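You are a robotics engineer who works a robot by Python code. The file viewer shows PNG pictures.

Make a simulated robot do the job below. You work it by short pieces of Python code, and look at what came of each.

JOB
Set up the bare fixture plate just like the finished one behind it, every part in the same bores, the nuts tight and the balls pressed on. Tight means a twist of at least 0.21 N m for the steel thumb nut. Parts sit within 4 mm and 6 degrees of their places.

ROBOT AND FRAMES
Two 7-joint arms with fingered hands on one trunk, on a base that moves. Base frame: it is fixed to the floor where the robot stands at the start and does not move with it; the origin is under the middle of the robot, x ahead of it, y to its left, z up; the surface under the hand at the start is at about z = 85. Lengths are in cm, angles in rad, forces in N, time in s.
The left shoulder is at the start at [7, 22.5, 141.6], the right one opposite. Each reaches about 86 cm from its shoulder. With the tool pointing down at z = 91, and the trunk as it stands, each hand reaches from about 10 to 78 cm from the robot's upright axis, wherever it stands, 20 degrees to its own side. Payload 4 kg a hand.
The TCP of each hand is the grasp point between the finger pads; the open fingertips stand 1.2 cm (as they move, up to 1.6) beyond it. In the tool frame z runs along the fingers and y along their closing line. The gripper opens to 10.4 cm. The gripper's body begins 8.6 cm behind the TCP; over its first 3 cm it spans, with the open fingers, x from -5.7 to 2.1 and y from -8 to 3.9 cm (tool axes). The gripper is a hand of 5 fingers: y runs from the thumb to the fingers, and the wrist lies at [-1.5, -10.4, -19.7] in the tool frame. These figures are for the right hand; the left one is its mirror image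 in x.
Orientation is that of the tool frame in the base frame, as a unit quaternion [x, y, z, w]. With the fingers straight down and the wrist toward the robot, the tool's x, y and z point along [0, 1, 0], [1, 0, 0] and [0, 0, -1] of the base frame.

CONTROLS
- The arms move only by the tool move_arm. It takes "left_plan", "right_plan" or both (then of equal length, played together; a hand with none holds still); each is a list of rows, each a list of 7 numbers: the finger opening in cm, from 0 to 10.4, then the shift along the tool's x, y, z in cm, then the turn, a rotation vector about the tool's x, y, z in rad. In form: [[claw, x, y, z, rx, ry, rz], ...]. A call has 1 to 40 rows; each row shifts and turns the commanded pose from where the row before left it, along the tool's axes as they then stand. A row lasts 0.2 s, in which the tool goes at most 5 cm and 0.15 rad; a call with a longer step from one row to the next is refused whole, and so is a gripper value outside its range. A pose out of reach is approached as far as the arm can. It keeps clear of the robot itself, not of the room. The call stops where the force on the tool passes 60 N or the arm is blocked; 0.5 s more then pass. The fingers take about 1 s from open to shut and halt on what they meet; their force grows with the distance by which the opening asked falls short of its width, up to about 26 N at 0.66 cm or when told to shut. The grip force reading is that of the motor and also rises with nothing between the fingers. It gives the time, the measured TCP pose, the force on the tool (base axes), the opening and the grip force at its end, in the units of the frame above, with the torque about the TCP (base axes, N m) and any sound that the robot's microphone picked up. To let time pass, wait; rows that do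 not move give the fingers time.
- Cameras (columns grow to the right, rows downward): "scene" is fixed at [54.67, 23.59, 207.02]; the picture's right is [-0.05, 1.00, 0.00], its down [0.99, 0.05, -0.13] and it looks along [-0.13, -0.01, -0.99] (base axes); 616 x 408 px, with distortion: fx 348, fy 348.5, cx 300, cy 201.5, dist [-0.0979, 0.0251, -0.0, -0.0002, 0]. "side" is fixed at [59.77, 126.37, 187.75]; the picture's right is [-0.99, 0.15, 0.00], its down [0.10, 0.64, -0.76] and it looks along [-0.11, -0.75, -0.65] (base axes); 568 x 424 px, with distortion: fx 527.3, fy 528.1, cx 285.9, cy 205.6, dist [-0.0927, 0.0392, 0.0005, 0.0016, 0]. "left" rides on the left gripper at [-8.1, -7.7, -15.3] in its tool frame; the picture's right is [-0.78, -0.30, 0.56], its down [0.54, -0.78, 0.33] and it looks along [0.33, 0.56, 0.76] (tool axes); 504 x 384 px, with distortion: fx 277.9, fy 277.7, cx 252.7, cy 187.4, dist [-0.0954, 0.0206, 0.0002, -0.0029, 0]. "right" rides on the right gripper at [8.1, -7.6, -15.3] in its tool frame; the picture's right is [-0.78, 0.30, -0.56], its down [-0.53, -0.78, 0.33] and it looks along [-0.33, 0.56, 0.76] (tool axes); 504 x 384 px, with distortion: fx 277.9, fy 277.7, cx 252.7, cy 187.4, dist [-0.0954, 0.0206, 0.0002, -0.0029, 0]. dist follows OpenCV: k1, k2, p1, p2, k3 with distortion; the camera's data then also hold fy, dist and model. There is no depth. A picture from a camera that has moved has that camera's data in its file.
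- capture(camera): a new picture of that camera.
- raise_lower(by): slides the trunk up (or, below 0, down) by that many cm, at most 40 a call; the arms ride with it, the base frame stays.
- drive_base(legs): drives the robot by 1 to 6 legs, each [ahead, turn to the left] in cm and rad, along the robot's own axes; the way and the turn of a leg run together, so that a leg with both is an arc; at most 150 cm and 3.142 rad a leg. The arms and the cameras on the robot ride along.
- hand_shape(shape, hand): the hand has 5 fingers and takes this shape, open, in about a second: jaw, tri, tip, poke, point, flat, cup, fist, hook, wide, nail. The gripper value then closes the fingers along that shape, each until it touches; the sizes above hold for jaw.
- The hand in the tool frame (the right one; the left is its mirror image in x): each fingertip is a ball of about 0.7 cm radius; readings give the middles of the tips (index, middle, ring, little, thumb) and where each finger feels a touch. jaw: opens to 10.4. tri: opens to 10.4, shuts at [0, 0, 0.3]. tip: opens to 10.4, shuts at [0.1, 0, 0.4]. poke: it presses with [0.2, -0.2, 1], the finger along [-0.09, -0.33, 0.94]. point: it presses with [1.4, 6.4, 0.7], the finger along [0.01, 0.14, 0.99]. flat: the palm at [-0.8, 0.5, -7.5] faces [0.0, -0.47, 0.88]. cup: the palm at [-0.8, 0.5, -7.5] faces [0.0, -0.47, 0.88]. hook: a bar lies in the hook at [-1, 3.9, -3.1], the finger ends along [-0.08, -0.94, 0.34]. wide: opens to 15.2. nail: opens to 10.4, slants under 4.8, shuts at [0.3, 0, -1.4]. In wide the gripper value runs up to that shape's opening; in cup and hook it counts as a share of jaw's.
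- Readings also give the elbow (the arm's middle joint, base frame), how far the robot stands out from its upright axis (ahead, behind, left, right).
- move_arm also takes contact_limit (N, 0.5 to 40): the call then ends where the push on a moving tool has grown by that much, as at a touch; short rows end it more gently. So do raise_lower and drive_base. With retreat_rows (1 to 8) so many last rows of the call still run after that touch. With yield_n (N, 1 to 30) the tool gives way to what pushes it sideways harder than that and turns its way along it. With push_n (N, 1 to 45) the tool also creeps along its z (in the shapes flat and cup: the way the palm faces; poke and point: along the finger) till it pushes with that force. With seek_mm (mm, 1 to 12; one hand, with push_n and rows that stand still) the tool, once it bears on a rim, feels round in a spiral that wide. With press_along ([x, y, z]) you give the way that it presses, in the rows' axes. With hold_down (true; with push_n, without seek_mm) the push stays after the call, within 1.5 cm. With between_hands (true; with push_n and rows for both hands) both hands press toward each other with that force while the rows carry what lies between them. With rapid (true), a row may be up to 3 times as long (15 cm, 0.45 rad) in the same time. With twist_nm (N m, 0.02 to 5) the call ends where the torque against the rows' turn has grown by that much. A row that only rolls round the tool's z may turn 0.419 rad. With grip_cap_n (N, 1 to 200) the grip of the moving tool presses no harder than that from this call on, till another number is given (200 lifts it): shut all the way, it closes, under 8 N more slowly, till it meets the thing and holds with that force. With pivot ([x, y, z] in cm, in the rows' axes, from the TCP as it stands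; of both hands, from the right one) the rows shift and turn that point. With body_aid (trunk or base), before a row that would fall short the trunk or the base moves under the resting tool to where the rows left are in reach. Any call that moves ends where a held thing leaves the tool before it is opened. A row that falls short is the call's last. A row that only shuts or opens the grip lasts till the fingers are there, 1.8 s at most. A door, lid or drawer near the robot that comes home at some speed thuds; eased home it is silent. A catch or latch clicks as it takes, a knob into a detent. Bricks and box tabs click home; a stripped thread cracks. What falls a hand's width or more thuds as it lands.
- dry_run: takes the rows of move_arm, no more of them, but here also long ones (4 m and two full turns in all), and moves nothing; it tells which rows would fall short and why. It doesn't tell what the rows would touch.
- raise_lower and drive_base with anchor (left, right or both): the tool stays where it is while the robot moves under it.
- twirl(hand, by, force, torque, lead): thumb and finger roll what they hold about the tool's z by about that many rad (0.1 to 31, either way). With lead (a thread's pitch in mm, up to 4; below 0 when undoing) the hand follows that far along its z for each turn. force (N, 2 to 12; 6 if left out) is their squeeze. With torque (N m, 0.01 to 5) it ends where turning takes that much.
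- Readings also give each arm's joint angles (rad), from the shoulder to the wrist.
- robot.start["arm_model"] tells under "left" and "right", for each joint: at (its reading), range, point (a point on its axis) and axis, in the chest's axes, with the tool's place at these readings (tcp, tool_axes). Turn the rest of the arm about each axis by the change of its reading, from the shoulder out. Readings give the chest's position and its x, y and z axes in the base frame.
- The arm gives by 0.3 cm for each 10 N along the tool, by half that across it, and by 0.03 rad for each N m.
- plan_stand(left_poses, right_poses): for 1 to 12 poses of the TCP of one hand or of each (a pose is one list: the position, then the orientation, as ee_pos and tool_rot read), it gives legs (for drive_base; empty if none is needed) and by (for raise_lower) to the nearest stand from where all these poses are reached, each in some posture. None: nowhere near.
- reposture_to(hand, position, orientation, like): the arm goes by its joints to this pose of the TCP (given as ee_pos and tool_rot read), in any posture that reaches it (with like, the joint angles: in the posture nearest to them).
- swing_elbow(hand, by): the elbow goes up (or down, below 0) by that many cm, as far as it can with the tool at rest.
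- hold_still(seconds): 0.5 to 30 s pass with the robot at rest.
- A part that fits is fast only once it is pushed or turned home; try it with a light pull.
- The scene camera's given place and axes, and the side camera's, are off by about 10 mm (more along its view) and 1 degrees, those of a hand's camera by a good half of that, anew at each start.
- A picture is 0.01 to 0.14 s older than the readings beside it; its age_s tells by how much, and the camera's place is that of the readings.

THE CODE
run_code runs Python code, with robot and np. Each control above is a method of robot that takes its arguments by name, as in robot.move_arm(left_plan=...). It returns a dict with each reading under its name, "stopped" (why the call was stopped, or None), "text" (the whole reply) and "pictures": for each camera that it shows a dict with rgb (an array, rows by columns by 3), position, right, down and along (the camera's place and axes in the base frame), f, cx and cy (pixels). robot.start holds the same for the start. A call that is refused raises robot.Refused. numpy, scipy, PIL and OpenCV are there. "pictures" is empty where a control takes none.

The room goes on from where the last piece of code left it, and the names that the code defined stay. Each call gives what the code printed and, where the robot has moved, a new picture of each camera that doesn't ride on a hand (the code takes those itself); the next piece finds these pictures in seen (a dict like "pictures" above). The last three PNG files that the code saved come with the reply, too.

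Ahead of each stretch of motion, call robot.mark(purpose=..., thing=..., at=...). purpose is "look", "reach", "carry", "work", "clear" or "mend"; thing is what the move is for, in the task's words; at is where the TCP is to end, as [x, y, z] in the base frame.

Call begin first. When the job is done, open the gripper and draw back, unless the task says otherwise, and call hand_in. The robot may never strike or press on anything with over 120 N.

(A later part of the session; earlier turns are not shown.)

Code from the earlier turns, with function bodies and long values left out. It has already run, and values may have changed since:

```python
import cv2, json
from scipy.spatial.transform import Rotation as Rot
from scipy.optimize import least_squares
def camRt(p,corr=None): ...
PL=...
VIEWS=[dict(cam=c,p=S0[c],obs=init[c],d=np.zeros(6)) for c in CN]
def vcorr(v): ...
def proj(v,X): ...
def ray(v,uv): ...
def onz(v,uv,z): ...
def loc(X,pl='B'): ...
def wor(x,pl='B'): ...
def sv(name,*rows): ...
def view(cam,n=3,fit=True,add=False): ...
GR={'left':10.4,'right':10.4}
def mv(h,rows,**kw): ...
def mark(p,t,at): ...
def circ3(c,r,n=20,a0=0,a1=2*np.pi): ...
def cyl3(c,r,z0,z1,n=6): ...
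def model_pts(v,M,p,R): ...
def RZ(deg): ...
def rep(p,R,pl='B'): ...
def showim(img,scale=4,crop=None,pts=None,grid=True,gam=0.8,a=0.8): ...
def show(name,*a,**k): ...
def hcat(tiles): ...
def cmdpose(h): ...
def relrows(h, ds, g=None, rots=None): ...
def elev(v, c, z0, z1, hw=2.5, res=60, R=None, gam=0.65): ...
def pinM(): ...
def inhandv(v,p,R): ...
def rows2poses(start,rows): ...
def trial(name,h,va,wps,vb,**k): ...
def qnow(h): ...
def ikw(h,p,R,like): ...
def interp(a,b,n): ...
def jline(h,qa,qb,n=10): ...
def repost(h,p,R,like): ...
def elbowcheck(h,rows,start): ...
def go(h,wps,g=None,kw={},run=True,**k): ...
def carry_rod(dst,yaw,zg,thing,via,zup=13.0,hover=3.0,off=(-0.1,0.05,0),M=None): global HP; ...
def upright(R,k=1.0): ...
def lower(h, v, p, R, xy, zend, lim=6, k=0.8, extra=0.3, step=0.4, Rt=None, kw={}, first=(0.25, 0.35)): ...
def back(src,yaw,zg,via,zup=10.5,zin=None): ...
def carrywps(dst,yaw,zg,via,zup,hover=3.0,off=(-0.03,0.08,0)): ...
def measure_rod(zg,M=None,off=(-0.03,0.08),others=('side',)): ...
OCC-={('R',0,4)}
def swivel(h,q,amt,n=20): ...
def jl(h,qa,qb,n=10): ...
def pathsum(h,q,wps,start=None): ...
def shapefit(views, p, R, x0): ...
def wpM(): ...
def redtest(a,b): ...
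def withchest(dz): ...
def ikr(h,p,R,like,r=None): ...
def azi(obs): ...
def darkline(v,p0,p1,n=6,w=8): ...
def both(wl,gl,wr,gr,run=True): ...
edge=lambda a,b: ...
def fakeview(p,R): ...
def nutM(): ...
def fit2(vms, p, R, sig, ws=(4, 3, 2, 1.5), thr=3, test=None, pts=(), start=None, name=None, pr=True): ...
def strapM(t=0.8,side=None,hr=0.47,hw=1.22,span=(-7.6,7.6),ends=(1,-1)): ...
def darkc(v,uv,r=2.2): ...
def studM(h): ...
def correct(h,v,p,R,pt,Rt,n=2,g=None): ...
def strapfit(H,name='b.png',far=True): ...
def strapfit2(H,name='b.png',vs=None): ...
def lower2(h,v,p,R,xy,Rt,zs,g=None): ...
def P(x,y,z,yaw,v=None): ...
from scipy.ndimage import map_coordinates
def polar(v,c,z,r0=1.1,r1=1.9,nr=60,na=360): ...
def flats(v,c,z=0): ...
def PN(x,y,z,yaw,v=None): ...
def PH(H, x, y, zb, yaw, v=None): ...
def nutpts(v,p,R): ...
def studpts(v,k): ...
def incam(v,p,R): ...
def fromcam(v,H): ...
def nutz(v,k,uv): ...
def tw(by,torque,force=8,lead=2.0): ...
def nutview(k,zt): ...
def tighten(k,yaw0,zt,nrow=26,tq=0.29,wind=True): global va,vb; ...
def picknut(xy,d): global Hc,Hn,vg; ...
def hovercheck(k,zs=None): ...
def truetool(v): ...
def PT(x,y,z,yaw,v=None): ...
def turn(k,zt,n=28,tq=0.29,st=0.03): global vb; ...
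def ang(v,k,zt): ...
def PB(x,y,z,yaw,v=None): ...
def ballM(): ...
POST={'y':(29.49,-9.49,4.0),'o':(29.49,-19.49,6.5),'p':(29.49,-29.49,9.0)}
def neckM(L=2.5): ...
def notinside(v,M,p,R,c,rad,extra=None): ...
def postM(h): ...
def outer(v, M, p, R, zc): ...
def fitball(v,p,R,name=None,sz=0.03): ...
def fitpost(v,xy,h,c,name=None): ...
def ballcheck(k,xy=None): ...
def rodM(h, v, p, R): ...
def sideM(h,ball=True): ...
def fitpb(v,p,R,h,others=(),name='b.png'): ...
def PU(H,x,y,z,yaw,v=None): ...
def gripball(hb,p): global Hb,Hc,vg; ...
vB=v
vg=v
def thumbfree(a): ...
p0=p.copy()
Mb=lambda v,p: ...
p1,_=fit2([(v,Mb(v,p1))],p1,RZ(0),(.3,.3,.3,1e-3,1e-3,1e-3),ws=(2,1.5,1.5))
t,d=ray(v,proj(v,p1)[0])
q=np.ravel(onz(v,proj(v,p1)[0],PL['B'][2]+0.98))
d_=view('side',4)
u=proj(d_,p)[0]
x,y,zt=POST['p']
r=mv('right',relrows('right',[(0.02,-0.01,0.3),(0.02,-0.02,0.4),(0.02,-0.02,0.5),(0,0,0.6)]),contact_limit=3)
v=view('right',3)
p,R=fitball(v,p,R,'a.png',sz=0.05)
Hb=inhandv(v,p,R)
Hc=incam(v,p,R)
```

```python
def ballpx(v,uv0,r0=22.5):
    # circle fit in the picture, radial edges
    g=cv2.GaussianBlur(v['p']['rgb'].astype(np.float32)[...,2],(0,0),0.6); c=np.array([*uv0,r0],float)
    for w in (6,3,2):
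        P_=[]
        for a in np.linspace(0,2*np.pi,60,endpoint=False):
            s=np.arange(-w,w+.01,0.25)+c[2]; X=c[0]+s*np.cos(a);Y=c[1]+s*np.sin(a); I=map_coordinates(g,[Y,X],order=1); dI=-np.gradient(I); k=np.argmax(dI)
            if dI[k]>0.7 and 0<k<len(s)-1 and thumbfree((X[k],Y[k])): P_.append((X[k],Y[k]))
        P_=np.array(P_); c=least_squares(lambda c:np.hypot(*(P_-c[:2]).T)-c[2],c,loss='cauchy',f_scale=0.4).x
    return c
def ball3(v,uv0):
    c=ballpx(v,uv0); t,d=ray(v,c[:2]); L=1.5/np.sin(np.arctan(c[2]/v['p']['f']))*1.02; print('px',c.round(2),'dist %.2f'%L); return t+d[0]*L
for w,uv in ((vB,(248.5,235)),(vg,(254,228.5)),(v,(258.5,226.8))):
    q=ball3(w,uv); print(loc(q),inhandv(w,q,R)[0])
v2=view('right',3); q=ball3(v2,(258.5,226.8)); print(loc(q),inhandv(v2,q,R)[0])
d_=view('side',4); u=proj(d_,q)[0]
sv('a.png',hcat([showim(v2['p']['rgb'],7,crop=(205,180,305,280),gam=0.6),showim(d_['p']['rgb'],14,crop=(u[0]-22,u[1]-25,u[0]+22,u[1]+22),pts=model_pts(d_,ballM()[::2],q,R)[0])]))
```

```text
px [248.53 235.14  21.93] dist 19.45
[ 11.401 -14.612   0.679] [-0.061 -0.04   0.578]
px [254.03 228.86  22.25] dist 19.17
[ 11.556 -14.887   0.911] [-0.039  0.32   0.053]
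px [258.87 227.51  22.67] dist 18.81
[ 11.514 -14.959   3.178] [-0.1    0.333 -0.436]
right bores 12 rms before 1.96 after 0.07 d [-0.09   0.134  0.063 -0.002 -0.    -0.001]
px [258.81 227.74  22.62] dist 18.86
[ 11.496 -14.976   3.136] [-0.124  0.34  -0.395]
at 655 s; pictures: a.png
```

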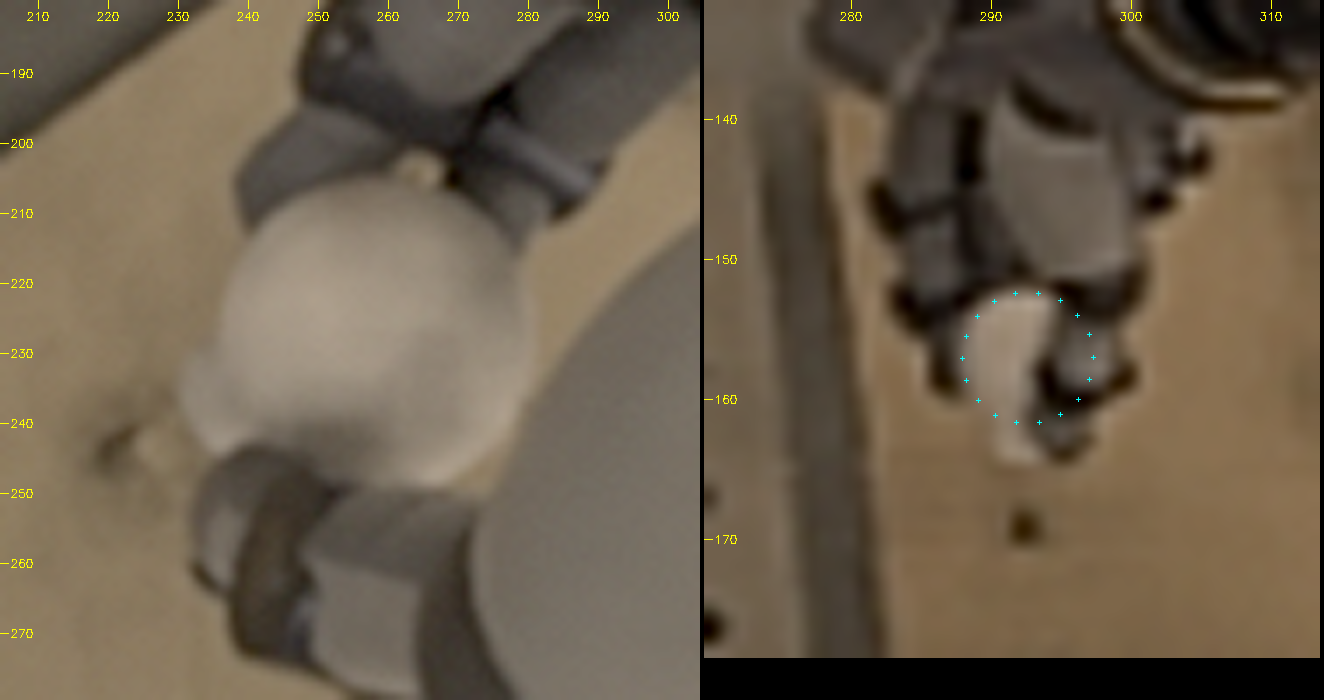

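```python
def thumbfree(a): return not (a[0]>235 and a[0]<258 and a[1]>242.5) and not (a[0]>=258 and a[1]>248) and not (a[0]>276 and a[1]>236) and not (a[1]>245)
v=v2; t,d=ray(v,(258.85,227.6)); q=t+d[0]*18.78
p,R=fitball(v,q,truetool(v)[1]@np.diag([1,-1,-1.]),'a.png',sz=0.05); rep(p,R); Hb=inhandv(v,p,R); Hc=incam(v,p,R); print('in hand',Hb[0],Hb[1][:,2])
show('b.png',d_['p']['rgb'],16,crop=(u[0]-18,u[1]-18,u[0]+18,u[1]+18),pts=model_pts(d_,ballM()[::3]+neckM()[20:],p,R)[0])
```

```text
fit [0.024 0.011 0.008 0.05  0.006 0.   ] sd [0.029 0.038 0.047 0.022 0.015 0.001] n [37] med 0.25
obj loc [ 11.53 -14.92   3.21] yaw 24.95 up [ 0.025 -0.041  0.999]
in hand [-0.064  0.301 -0.468] [ 0.006  0.05  -0.999]
at 655 s; pictures: a.png, b.png
```

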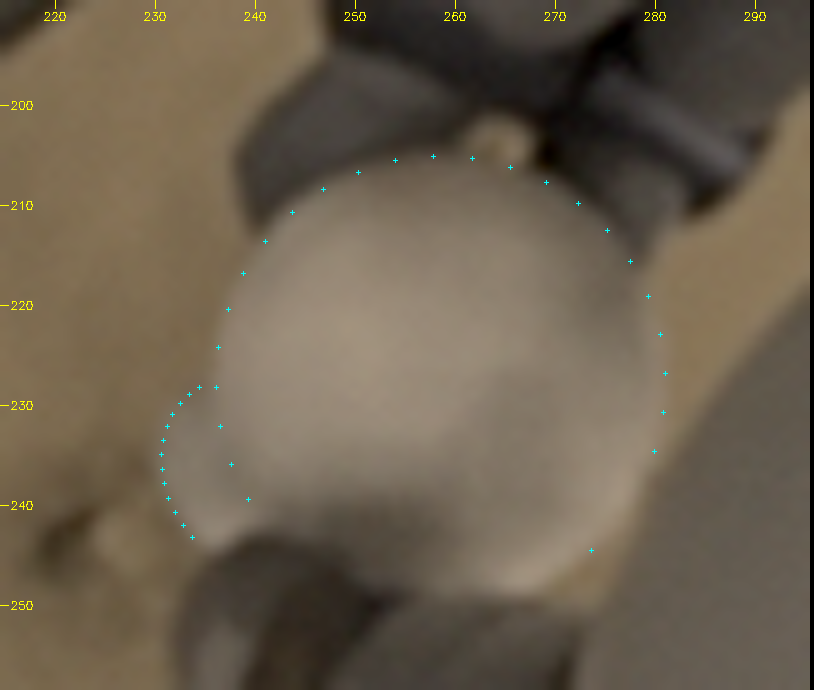

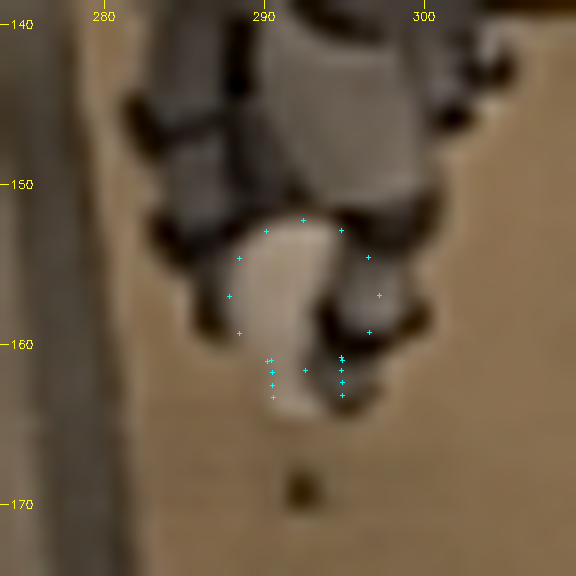

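```python
x,y,zt=POST['p']; tp,TR=cmdpose('right')
w=[(tp+[0,0,3.0],TR,2.0),PU(Hb,x-7,y+3.5,zt+5.0,-70,3.5),PU(Hb,x,y,zt+5.0,-72,2),PU(Hb,x,y,zt+4.4,-72,1.0)]
mark('carry','ball',w[-1][0]-[0,0,1.7])
r=go('right',w); print(r['right_fingertips'])
def align(k):
    global Hc,Hb
    x,y,zt=POST[k]
    v=view('right',3,add=True); p,R=fromcam(v,Hc); rep(p,R); print('was px',proj(v,p)); c=ballpx(v,proj(v,p)[0]); print('now px',c)
    t,d=ray(v,c[:2]); p=t+d[0]*np.linalg.norm(p-t)
    pb,Rb=fitball(v,p,R,'a.png',sz=0.05); rep(pb,Rb); nb=pb-2.5*Rb[:,2]; print('neck bottom',loc(nb),'in hand',inhandv(v,pb,Rb)[0])
    pp,Rp=fitpost(v,(x,y),zt,pb,'b.png'); rep(pp,Rp); sp=pp+(zt+0.9)*Rp[:,2]; print('spigot top',loc(sp))
    d_=view('side',4)
    sv('c.png',hcat([showim(v['p']['rgb'],5,crop=(150,185,300,295),gam=0.7),elev(v,wor((x,y,0)),zt-3,zt+5,hw=2,res=70),elev(d_,wor((x,y,0)),zt-3,zt+5,hw=2,res=70)]))
    Hc=incam(v,pb,Rb); Hb=inhandv(v,pb,Rb); return v,loc(nb),loc(sp)
v,nb,sp=align('p')
```

```text
sim elbow y min -21.9 max -16.5, z min 114.8, wrist y min -16.3, margin 0.27, end [ 23. -22. 115.] [-0.08  0.51 -0.04  1.91 -0.19 -1.69  1.41]
t 658.4 stopped: None
  right loc [ 29.62 -29.27  12.94] yaw -71.6 zax [ 0.017 -0.048 -0.999] F [-0.3, -0.1, 0.1] M [0.05, -0.01, -0.04] open 2.07 gf 8.7 elb [22.96, -21.92, 115.0]
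  > right_touch: [[0.59, 1.19, 0.23], [-0.77, 1.34, 0.11], -, -, [0.04, -1.07, 0.07]]
  > right joints allow a turn about the tool's z of: [2.967, -1.571]
  > stops so far: 1
[[0.84, 1.79, 0.33], [-0.88, 1.7, 0.3], [-2.48, -0.35, -6.62], [-3.74, -0.64, -7.08], [0.05, -1.52, 0.39]]
right bores 4 rms before 0.40 after 0.05 d [-0.011  0.006 -0.026 -0.001 -0.    -0.   ]
obj loc [ 29.56 -29.61  13.33] yaw 18.36 up [0.003 0.    1.   ]
was px [[258.586 227.542]]
now px [258.734 226.781  22.316]
fit [ 0.002  0.024 -0.009 -0.003 -0.01  -0.   ] sd [0.028 0.039 0.046 0.02  0.016 0.001] n [38] med 0.17
obj loc [ 29.58 -29.62  13.34] yaw 18.36 up [-0.008 -0.     1.   ]
neck bottom [ 29.6   -29.622  10.842] in hand [-0.045  0.323 -0.478]
fit [ 0.016  0.023 -0.     0.01  -0.004 -0.   ] sd [0.026 0.029 0.01  0.005 0.004 0.001] n [44] med 0.17
obj loc [ 29.51 -29.47  -0.  ] yaw -0.00 up [-0.004 -0.01   1.   ]
spigot top [ 29.471 -29.568   9.899]
at 658 s; pictures: scene, side, a.png, b.png, c.png
```

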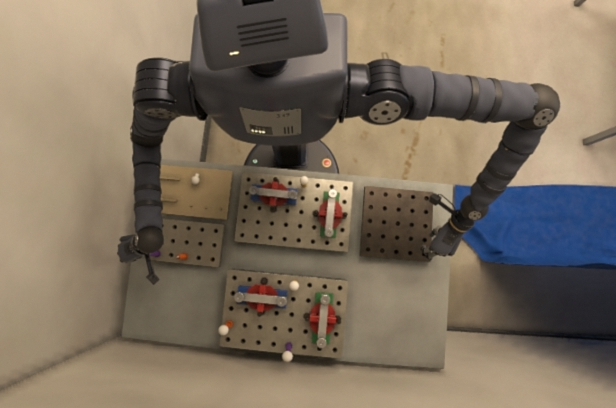

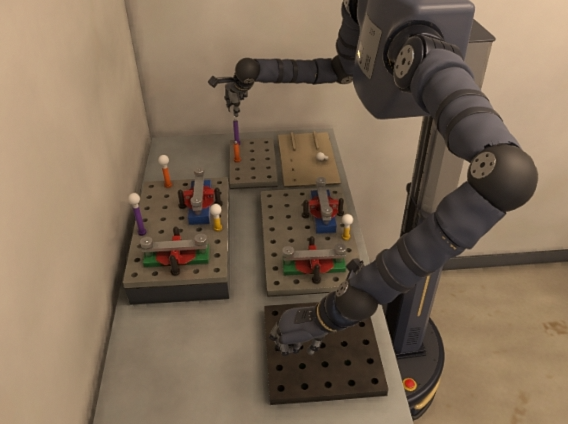

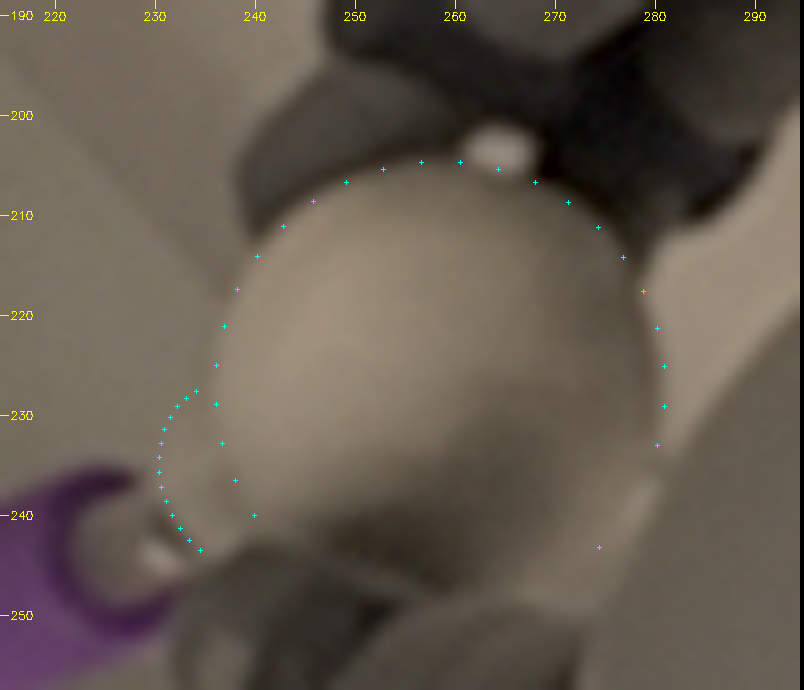

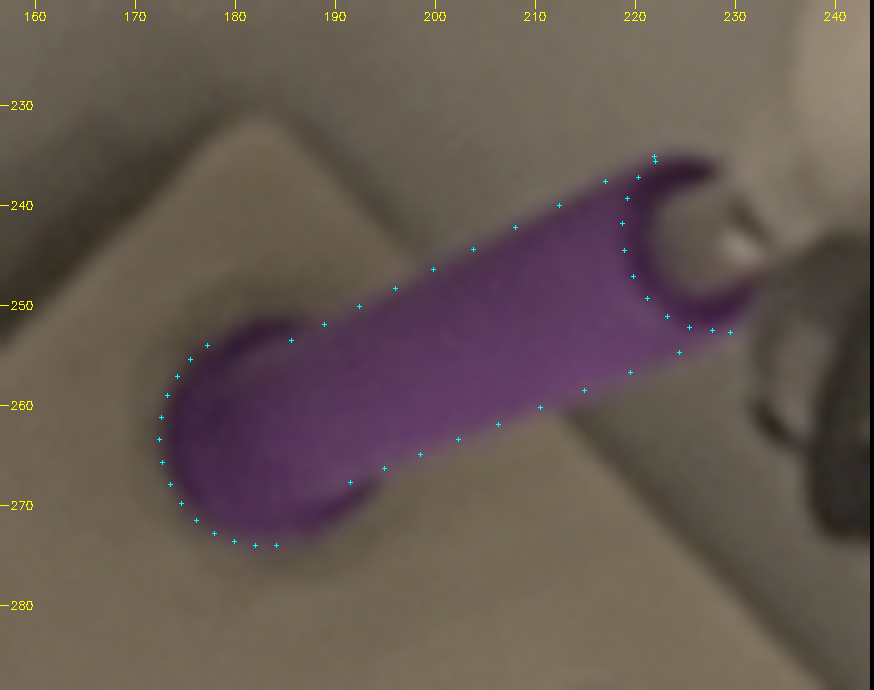

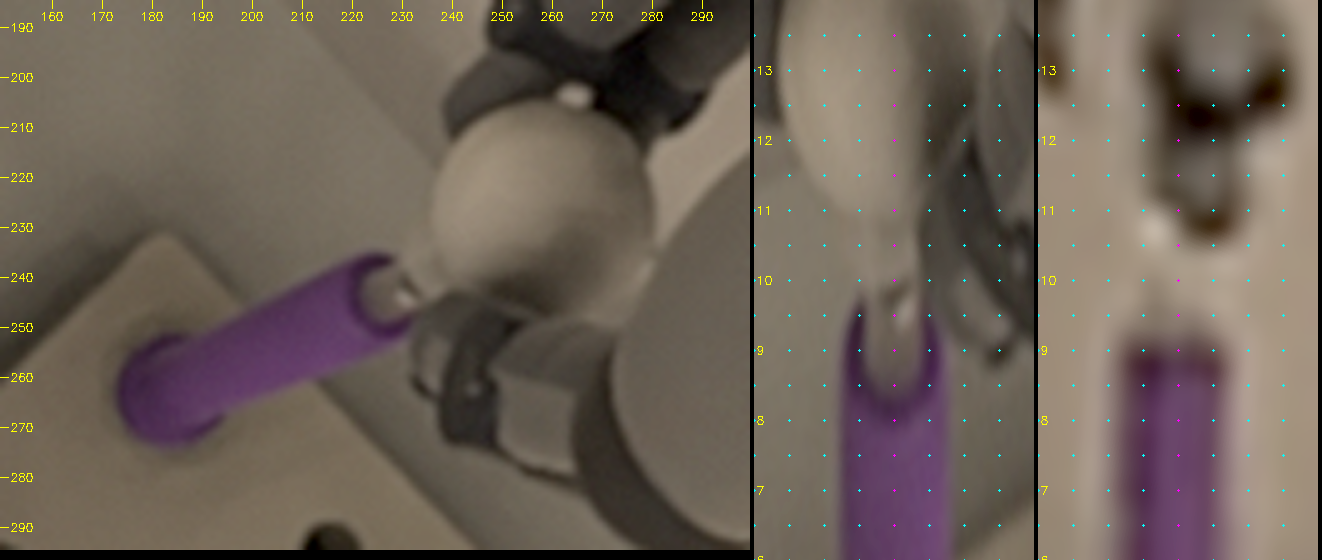

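```python
mark('work','ball',truetool(v)[0]-[0,0,1.75])
r=mv('right',relrows('right',[(-0.12,0.07,-0.3)]+[(0,0,-0.24)]*7),contact_limit=5); print(r['right_fingertips'])
v,p,R=ballcheck('p'); print(proj(v,p),ballpx(v,proj(v,p)[0]))
```

```text
t 660.3 stopped: None
  right loc [ 29.44 -29.17  10.98] yaw -72.0 zax [ 0.018 -0.046 -0.999] F [0.2, 0.5, 2.8] M [-0.05, 0.02, 0.0] open 2.07 gf 9.1 elb [22.72, -21.55, 114.74]
  > right_touch: [[0.55, 1.29, 0.18], [-0.75, 1.33, 0.19], -, -, [0.02, -0.91, 0.03]]
  > right joints allow a turn about the tool's z of: [2.793, -1.571]
  > stops so far: 1
[[0.84, 1.79, 0.33], [-0.88, 1.7, 0.3], [-2.48, -0.35, -6.62], [-3.74, -0.64, -7.08], [0.01, -1.55, 0.29]]
right bores 4 rms before 1.43 after 0.08 d [ 0.039 -0.067  0.008  0.002  0.003  0.   ]
tool [ 29.281 -29.31   10.986]
obj loc [ 29.33 -29.61  11.48] yaw 17.84 up [-0.01   0.003  1.   ]
[[258.542 227.103]] [258.821 226.84   22.393]
at 660 s; pictures: scene, side, a.png
```

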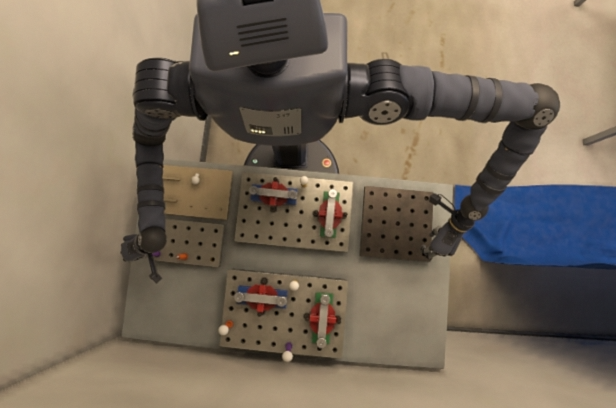

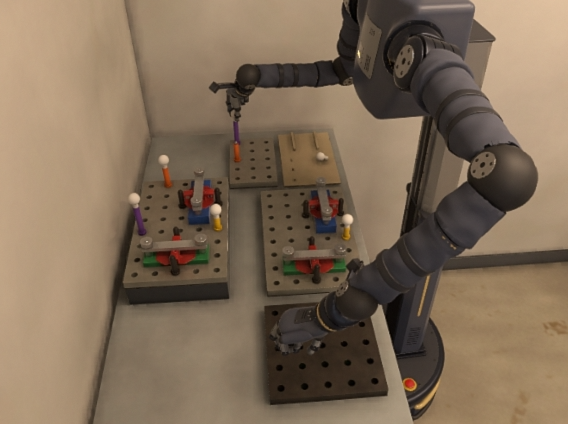

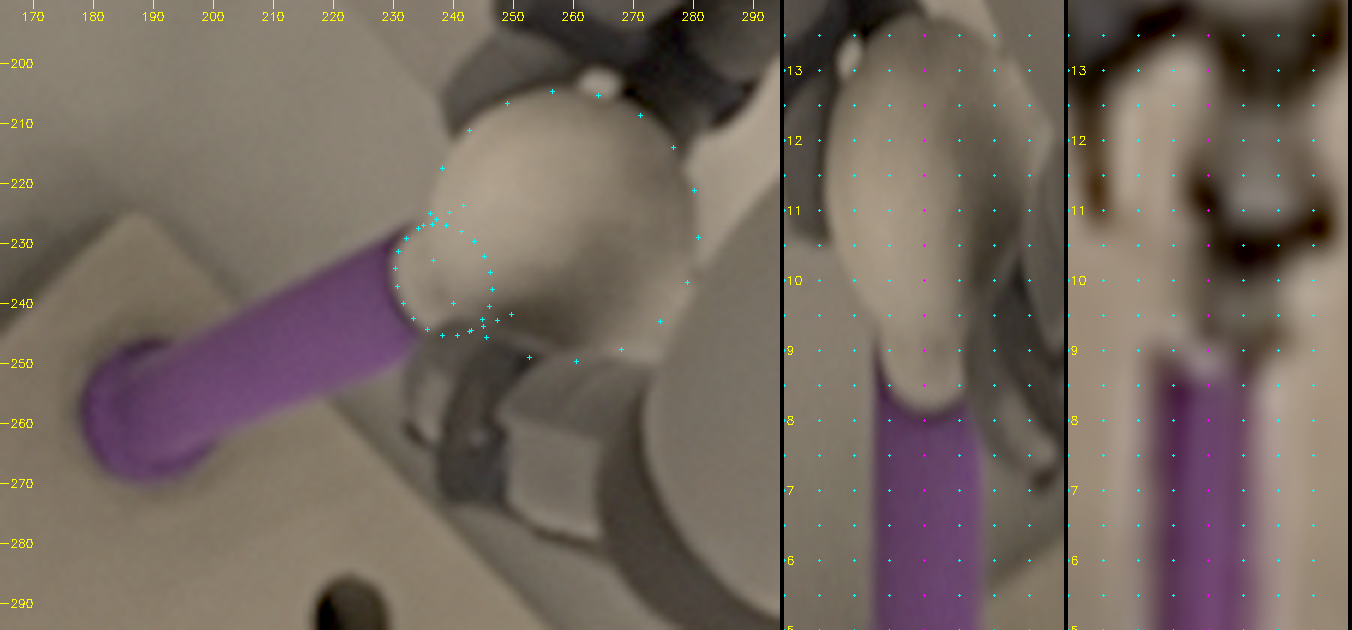

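```python
r=mv('right',relrows('right',[(0.03,0,-0.1)]+[(0,0,-0.1)]*3),contact_limit=6); print(r['right_fingertips'])
v,p,R=ballcheck('p'); print(proj(v,p),ballpx(v,proj(v,p)[0]))
```

```text
t 661.6 stopped: None
  right loc [ 29.4  -29.16  10.27] yaw -72.2 zax [ 0.016 -0.046 -0.999] F [0.7, -0.9, -1.1] M [0.01, -0.01, -0.02] open 1.7 gf 9.1 elb [22.79, -21.31, 114.41]
  > right_touch: [[0.62, 1.39, -0.48], [-0.64, 1.08, -0.08], -, -, [-0.1, -0.67, -0.61]]
  > right joints allow a turn about the tool's z of: [2.793, -1.571]
  > heard: snap
  > stops so far: 1
[[0.75, 1.38, 0.27], [-0.9, 1.28, 0.29], [-2.48, -0.35, -6.62], [-3.74, -0.64, -7.08], [0.02, -1.01, 0.07]]
right bores 4 rms before 0.64 after 0.07 d [ 0.028 -0.017 -0.02  -0.     0.002 -0.   ]
tool [ 29.31  -29.255  10.366]
obj loc [ 29.36 -29.55  10.86] yaw 17.84 up [-0.008  0.     1.   ]
[[258.542 227.103]] [261.743 216.903  15.342]
at 662 s; pictures: scene, side, a.png
```

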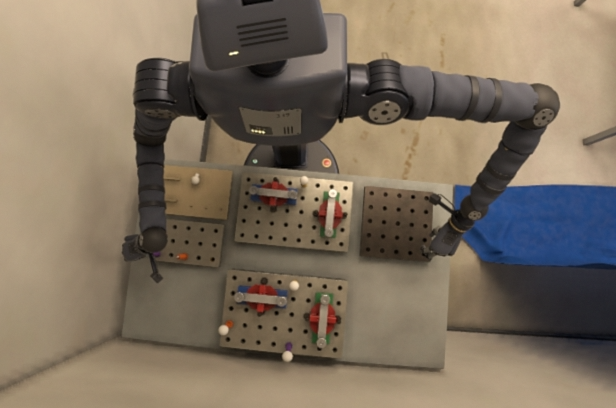

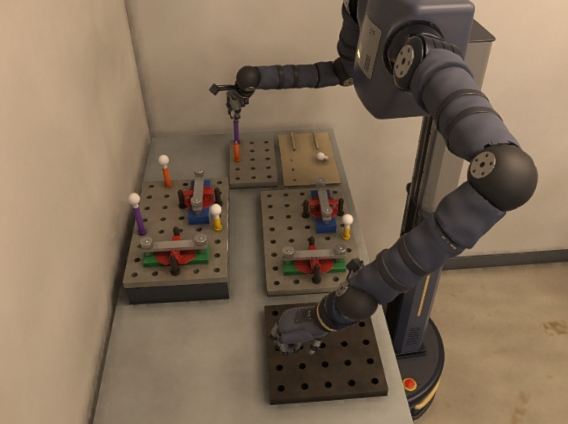

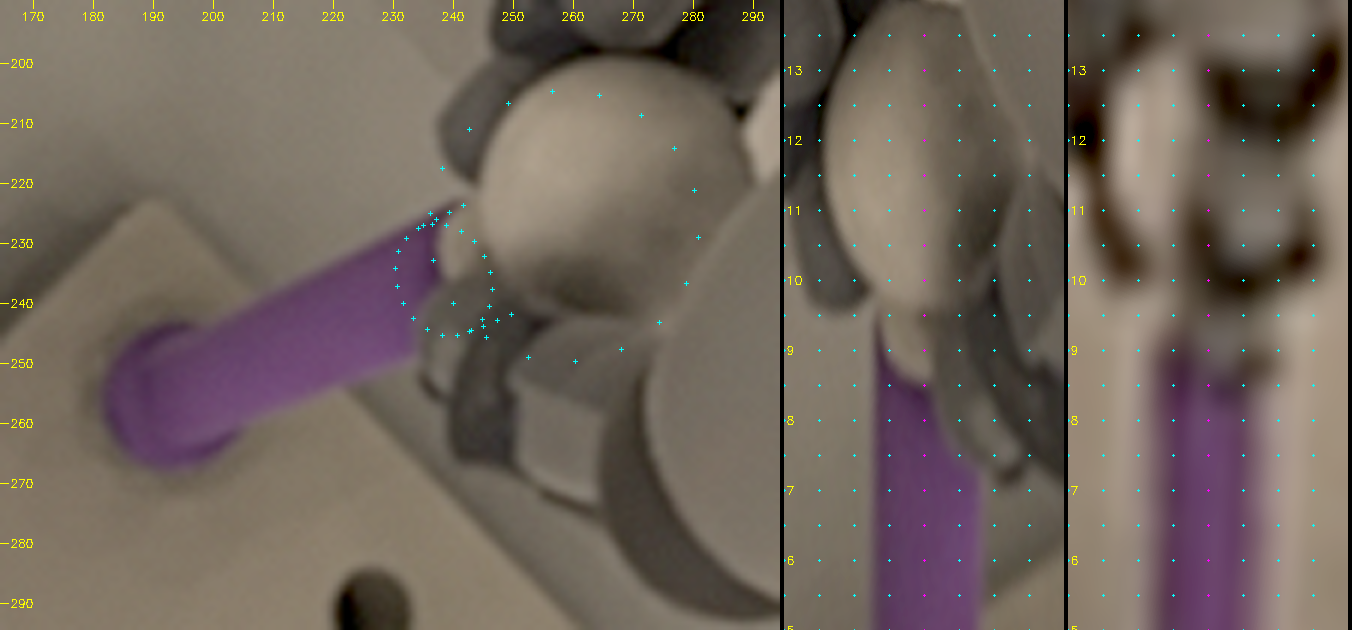

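```python
mark('carry','purple post with its ball',wor((20,20,10.3)))
r=mv('right',relrows('right',[(0,0,0.4),(0,0,0.7),(0,0,0.9),(0,0,0.9)]),contact_limit=8); print(r['right_fingertips'])
v=view('right',3); d_=view('side',4); x,y,zt=POST['p']
sv('a.png',hcat([showim(v['p']['rgb'],6,crop=(165,180,305,295),gam=0.6),elev(d_,wor((x,y,0)),-1,17,hw=2.5,res=38)]))
```

```text
t 663.2 stopped: None
  right loc [ 29.38 -29.07  13.4 ] yaw -72.2 zax [ 0.018 -0.046 -0.999] F [0.0, -0.3, -1.7] M [0.01, 0.02, 0.04] open 1.27 gf 9.6 elb [22.56, -21.47, 114.99]
  > right_touch: [[0.66, 1.32, -0.49], [-0.57, 0.99, -0.09], -, -, [0.01, -0.77, -0.58]]
  > right joints allow a turn about the tool's z of: [2.967, -1.571]
  > stops so far: 1
[[0.87, 1.22, 0.29], [-0.9, 1.28, 0.29], [-2.48, -0.35, -6.62], [-3.74, -0.64, -7.08], [-0.02, -0.94, 0.17]]
right bores 4 rms before 0.60 after 0.04 d [-0.006  0.024 -0.019 -0.001 -0.001 -0.001]
at 663 s; pictures: scene, side, a.png
```

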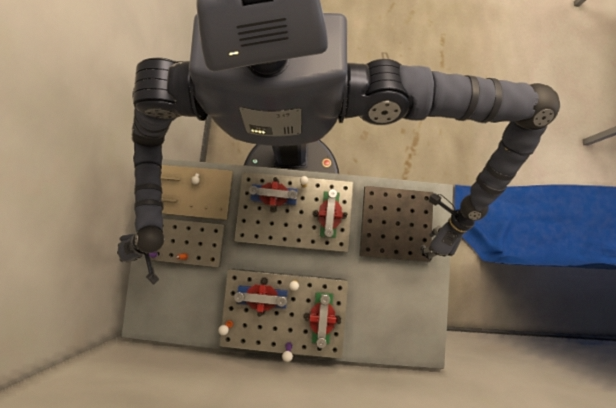

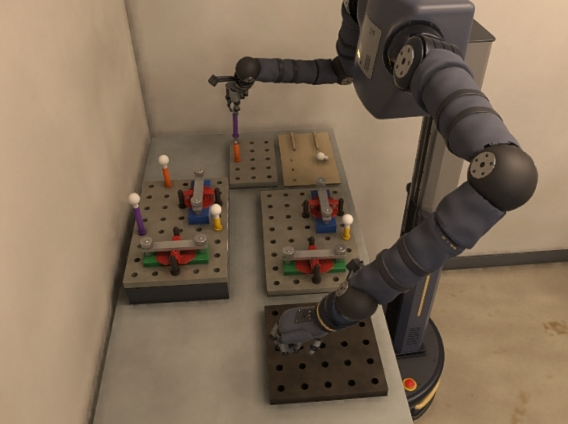

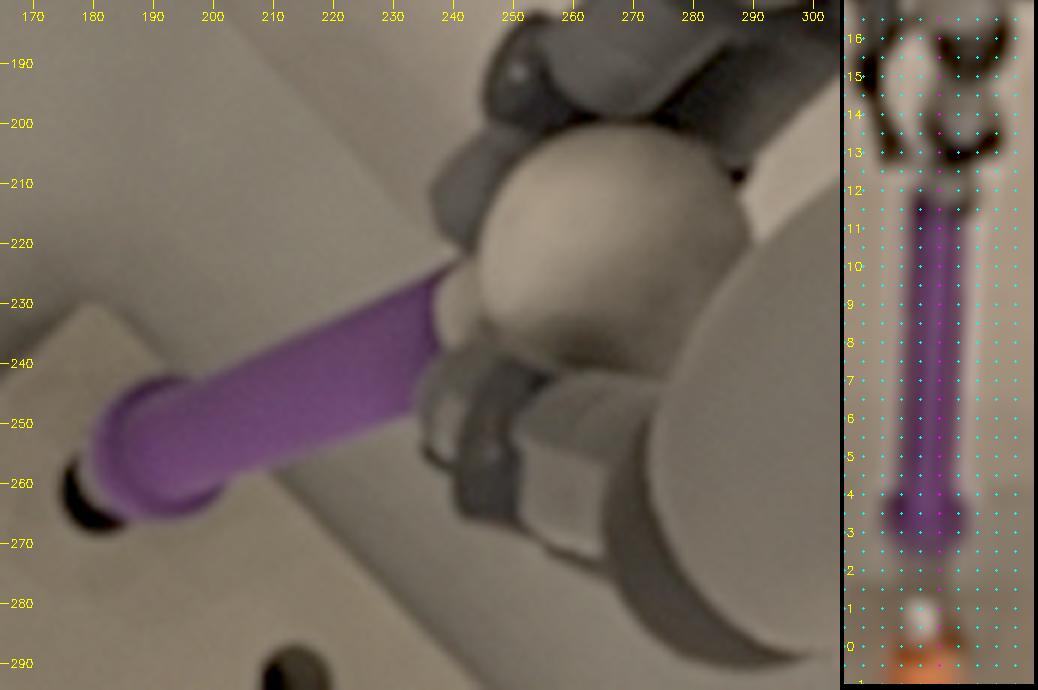

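```python
def thumbfree(a): return not (a[0]>233.5 and a[1]>236 and a[0]<300) and not (a[0]>284 and a[1]>217)
c=ballpx(v,(267.5,223),23); print(c)
t,d=ray(v,c[:2]); q=t+d[0]*18.2; print(loc(q),inhandv(v,q,R)[0])
R0=Rot.from_rotvec([0,-0.02,0]).as_matrix()@RZ(0)
def fitpb(v,p,R,h,others=(),name='b.png',sz=0.1):
    p,R=fit2([(v,rodM(h,v,p,R))]+[(o,sideM(h)) for o in others],p,R,(.12,.12,sz,.05,.05,1e-3),ws=(3,2,1.5,1.5),thr=2.5,name=name); rep(p,R)
    print('collar',loc(p-(h+2.62)*R[:,2]),'tip',loc(p-(h+4.12)*R[:,2])); return p,R
p,R=fitpb(v,q,R0,9.0,others=(d_,)); Hb=inhandv(v,p,R); Hc=incam(v,p,R); print(Hb[0],Hb[1][:,2])
```

```text
[267.524 223.252  22.853]
[ 29.321 -29.574  14.615] [-0.139  0.448 -1.312]
fit [-0.014  0.016  0.017  0.003 -0.015  0.   ] sd [0.025 0.065 0.073 0.005 0.003 0.001] n [51, 16] med 0.24
obj loc [ 29.31 -29.56  14.63] yaw -0.00 up [-0.035 -0.004  0.999]
collar [ 29.713 -29.512   3.019] tip [ 29.766 -29.506   1.52 ]
[-0.148  0.429 -1.33 ] [-0.031  0.043 -0.999]
at 663 s; pictures: b.png
```

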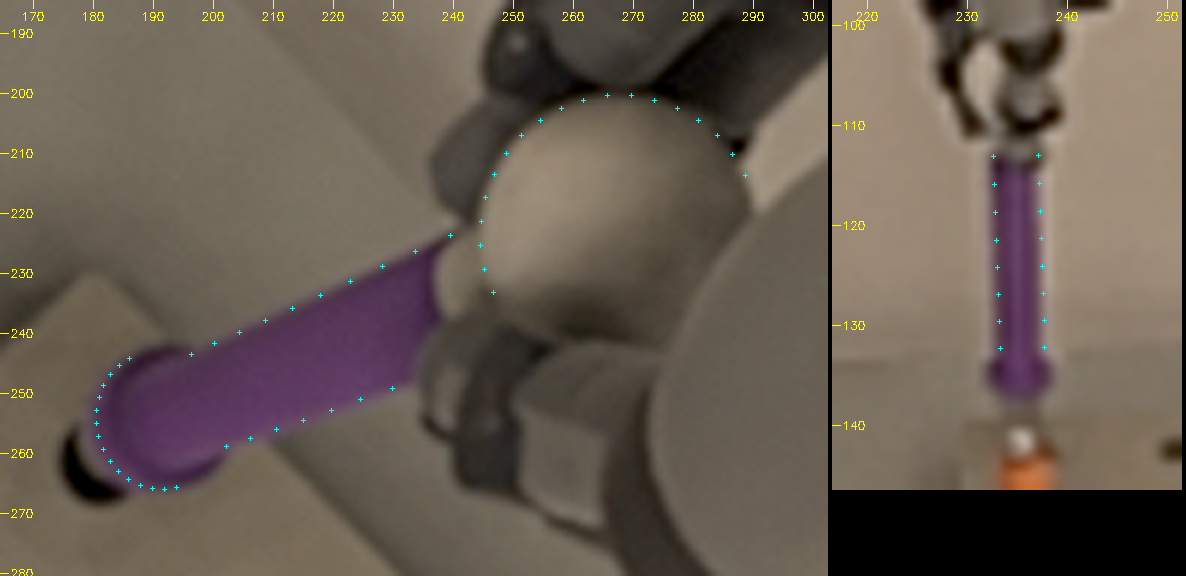

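```python
w=[PU(Hb,24,-27,14.7,-68,2.5),PU(Hb,22,-2,14.7,-30),PU(Hb,20.2,17.5,14.7,6,3),PU(Hb,20,20,14.4,10,1.3),PU(Hb,20,20,13.8,10,0.9)]
mark('carry','purple post with its ball',w[-1][0]-[0,0,2.15])
r=go('right',w); print(r['right_fingertips'])
OCC.discard(('R',2,0)); OCC.add(('B',4,4))
v=view('right',3,add=True); p,R=fromcam(v,Hc); rep(p,R); d_=view('side',4); s_=view('scene',3)
p,R=fitpb(v,p,R,9.0,others=(d_,))
sv('a.png',hcat([showim(v['p']['rgb'],2,gam=0.7),elev(d_,wor((20,20,0)),-1,16,hw=2,res=45)]))
```

```text
sim elbow y min -21.9 max -6.7, z min 110.9, wrist y min -15.9, margin 0.27, end [ 27.  -7. 111.] [ 0.09  0.08 -1.1   1.93 -0.46 -1.53  0.93]
t 667.6 stopped: None
  right loc [19.6  20.14 12.51] yaw 10.1 zax [ 0.046 -0.027 -0.999] F [-0.5, 0.1, -0.8] M [-0.02, -0.02, 0.01] open 1.18 gf 9.4 elb [26.81, -6.57, 111.21]
  > right_touch: [[0.66, 1.3, -0.48], [-0.55, 1.0, -0.03], -, -, [0.04, -0.74, -0.58]]
  > right joints allow a turn about the tool's z of: [0.524, -4.712]
  > stops so far: 1
[[0.8, 1.17, 0.36], [-0.88, 1.12, 0.31], [-2.48, -0.35, -6.62], [-3.74, -0.64, -7.08], [-0.02, -0.94, 0.17]]
right bores 21 rms before 0.71 after 0.10 d [ 0.012  0.026 -0.069  0.     0.003  0.001]
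obj loc [20.01 20.02 13.91] yaw 82.17 up [-0.     0.003  1.   ]
fit [ 0.003  0.035  0.081  0.    -0.021 -0.   ] sd [0.025 0.06  0.065 0.005 0.004 0.001] n [50, 16] med 0.40
obj loc [19.97 20.03 13.99] yaw 82.17 up [-0.003 -0.017  1.   ]
collar [20.008 20.233  2.368] tip [20.012 20.26   0.868]
at 668 s; pictures: scene, side, b.png, a.png
```

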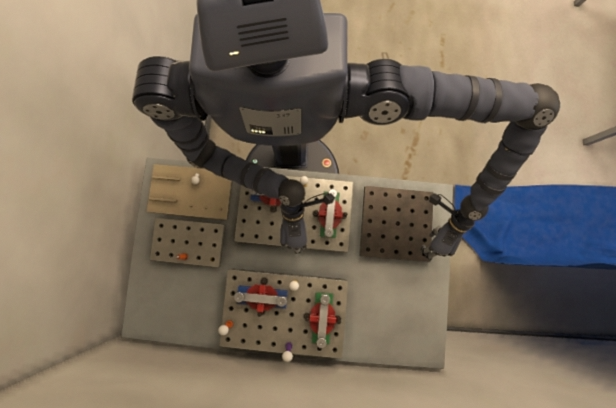

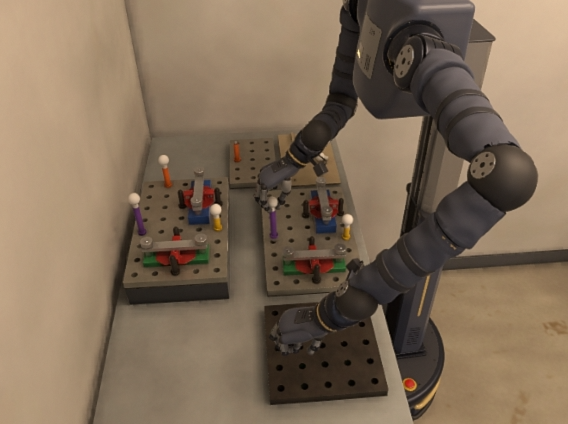

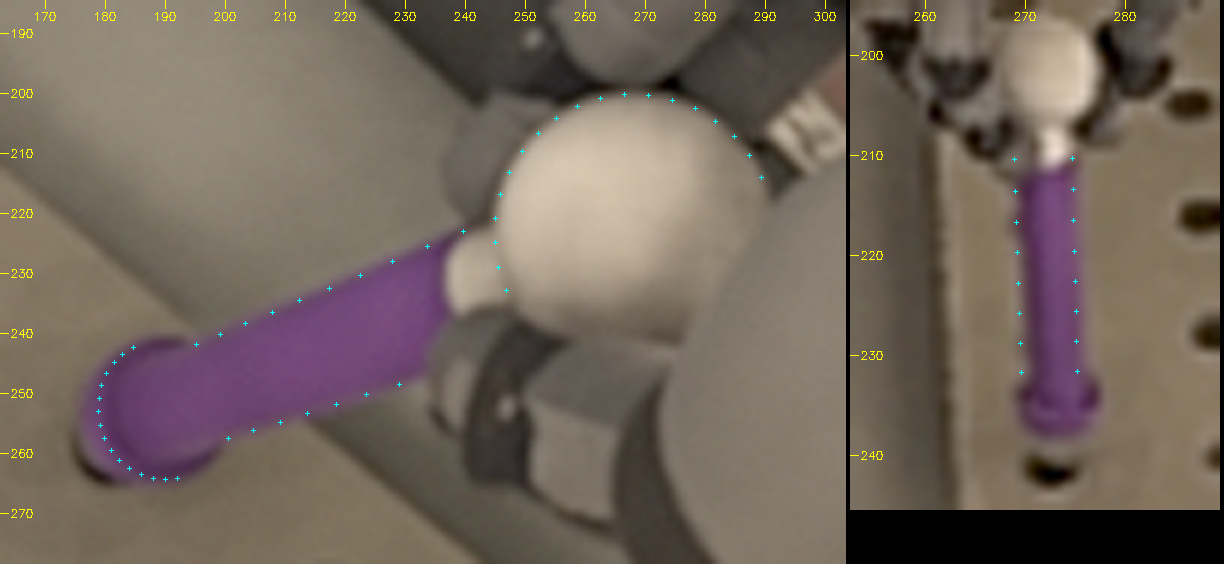

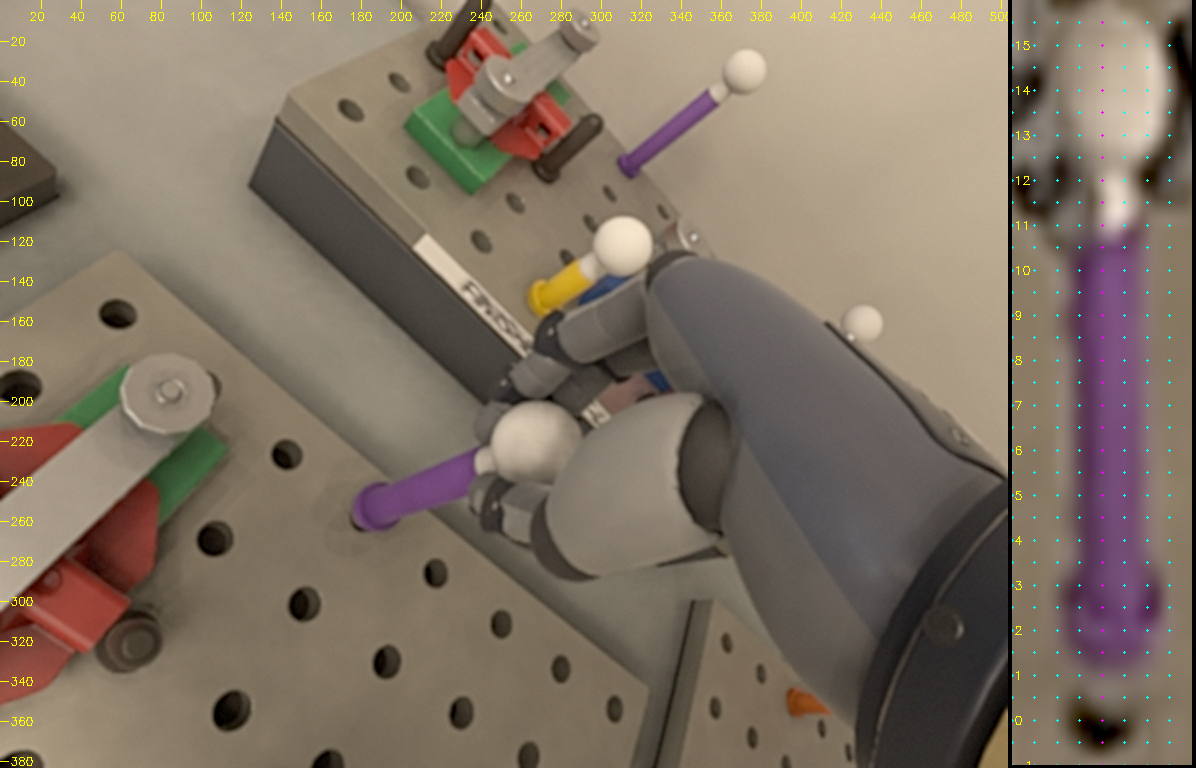

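```python
def chroma(v,kind):
    im=v['p']['rgb'].astype(np.float32); Rr,G,B=im[...,0],im[...,1],im[...,2]
    c={'p':(B-G+0.3*(Rr-G)),'o':(Rr-G)}[kind]
    w=dict(v); w['p']=dict(v['p']); g=np.clip(100+c*2.0,0,255).astype(np.uint8); w['p']['rgb']=np.dstack([g,g,g]); return w
def fitpc(v,p,R,h,kind,others,name='b.png'):
    z0=-(h+2.62); C=camRt(v['p'],vcorr(v))[1]; d=R.T@(C-(p+z0*R[:,2])); a=np.arctan2(d[1],d[0])
    Mb=[m for m,u in zip(ballM(),model_pts(v,ballM(),p,R)[0]) if thumbfree(u)]
    M=notinside(v,cyl3((0,0),0.75,z0+1.8,z0+h-0.8,10)+circ3((0,0,z0),1.1,16,a-1.45,a+1.6),p,R,p,1.62,thumbfree)
    p,R=fit2([(chroma(v,kind),M),(v,Mb)]+[(chroma(o,kind),sideM(h)) for o in others],p,R,(.15,.15,.15,.05,.05,1e-3),ws=(3,2,1.5,1.5),thr=2.5,name=name); rep(p,R)
    print('collar',loc(p-(h+2.62)*R[:,2]),'tip',loc(p-(h+4.12)*R[:,2])); return p,R
vr=[w for w in VIEWS if w['cam']=='right'][-2]
pp,Rp=fitpost(chroma(vr,'p'),POST['p'][:2],9.0,wor((29.58,-29.62,13.3))); rep(pp,Rp)
p,R=fitpc(v,p,R,9.0,'p',(d_,))
print(darkc(d_,proj(d_,wor((20,20,0)))[0],2.6),proj(d_,wor((20,20,0))))
for xy in ((15,20),(20,15),(20,25),(15,15)): print(xy,darkc(d_,proj(d_,wor((*xy,0)))[0],2.6)-proj(d_,wor((*xy,0)))[0])
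M=circ3((0,0,-11.62-1.5),0.72,20)
show('a.png',v['p']['rgb'],18,crop=(165,232,210,275),pts=np.r_[model_pts(v,M,p,R)[0],model_pts(v,circ3((0,0,0),0.78,20),wor((20,20,0)),RZ(0))[0]],gam=0.6)
```

```text
fit [ 0.016  0.023 -0.     0.01  -0.004 -0.   ] sd [0.026 0.029 0.01  0.005 0.004 0.001] n [44] med 0.17
obj loc [ 29.51 -29.47  -0.  ] yaw -0.00 up [-0.004 -0.01   1.   ]
fit [ 0.004  0.004  0.003  0.017 -0.009  0.   ] sd [0.028 0.069 0.075 0.006 0.003 0.001] n [31, 18, 16] med 0.23
obj loc [19.97 20.03 13.99] yaw 82.17 up [ 0.012 -0.028  1.   ]
collar [19.828 20.364  2.375] tip [19.809 20.407  0.876]
[272.452 241.783] [[272.773 241.295]]
(15, 20) [0.052 0.085]
(20, 15) [-0.339  0.503]
(20, 25) [0.03  0.116]
(15, 15) [0.011 0.023]
at 668 s; pictures: b.png, a.png
```

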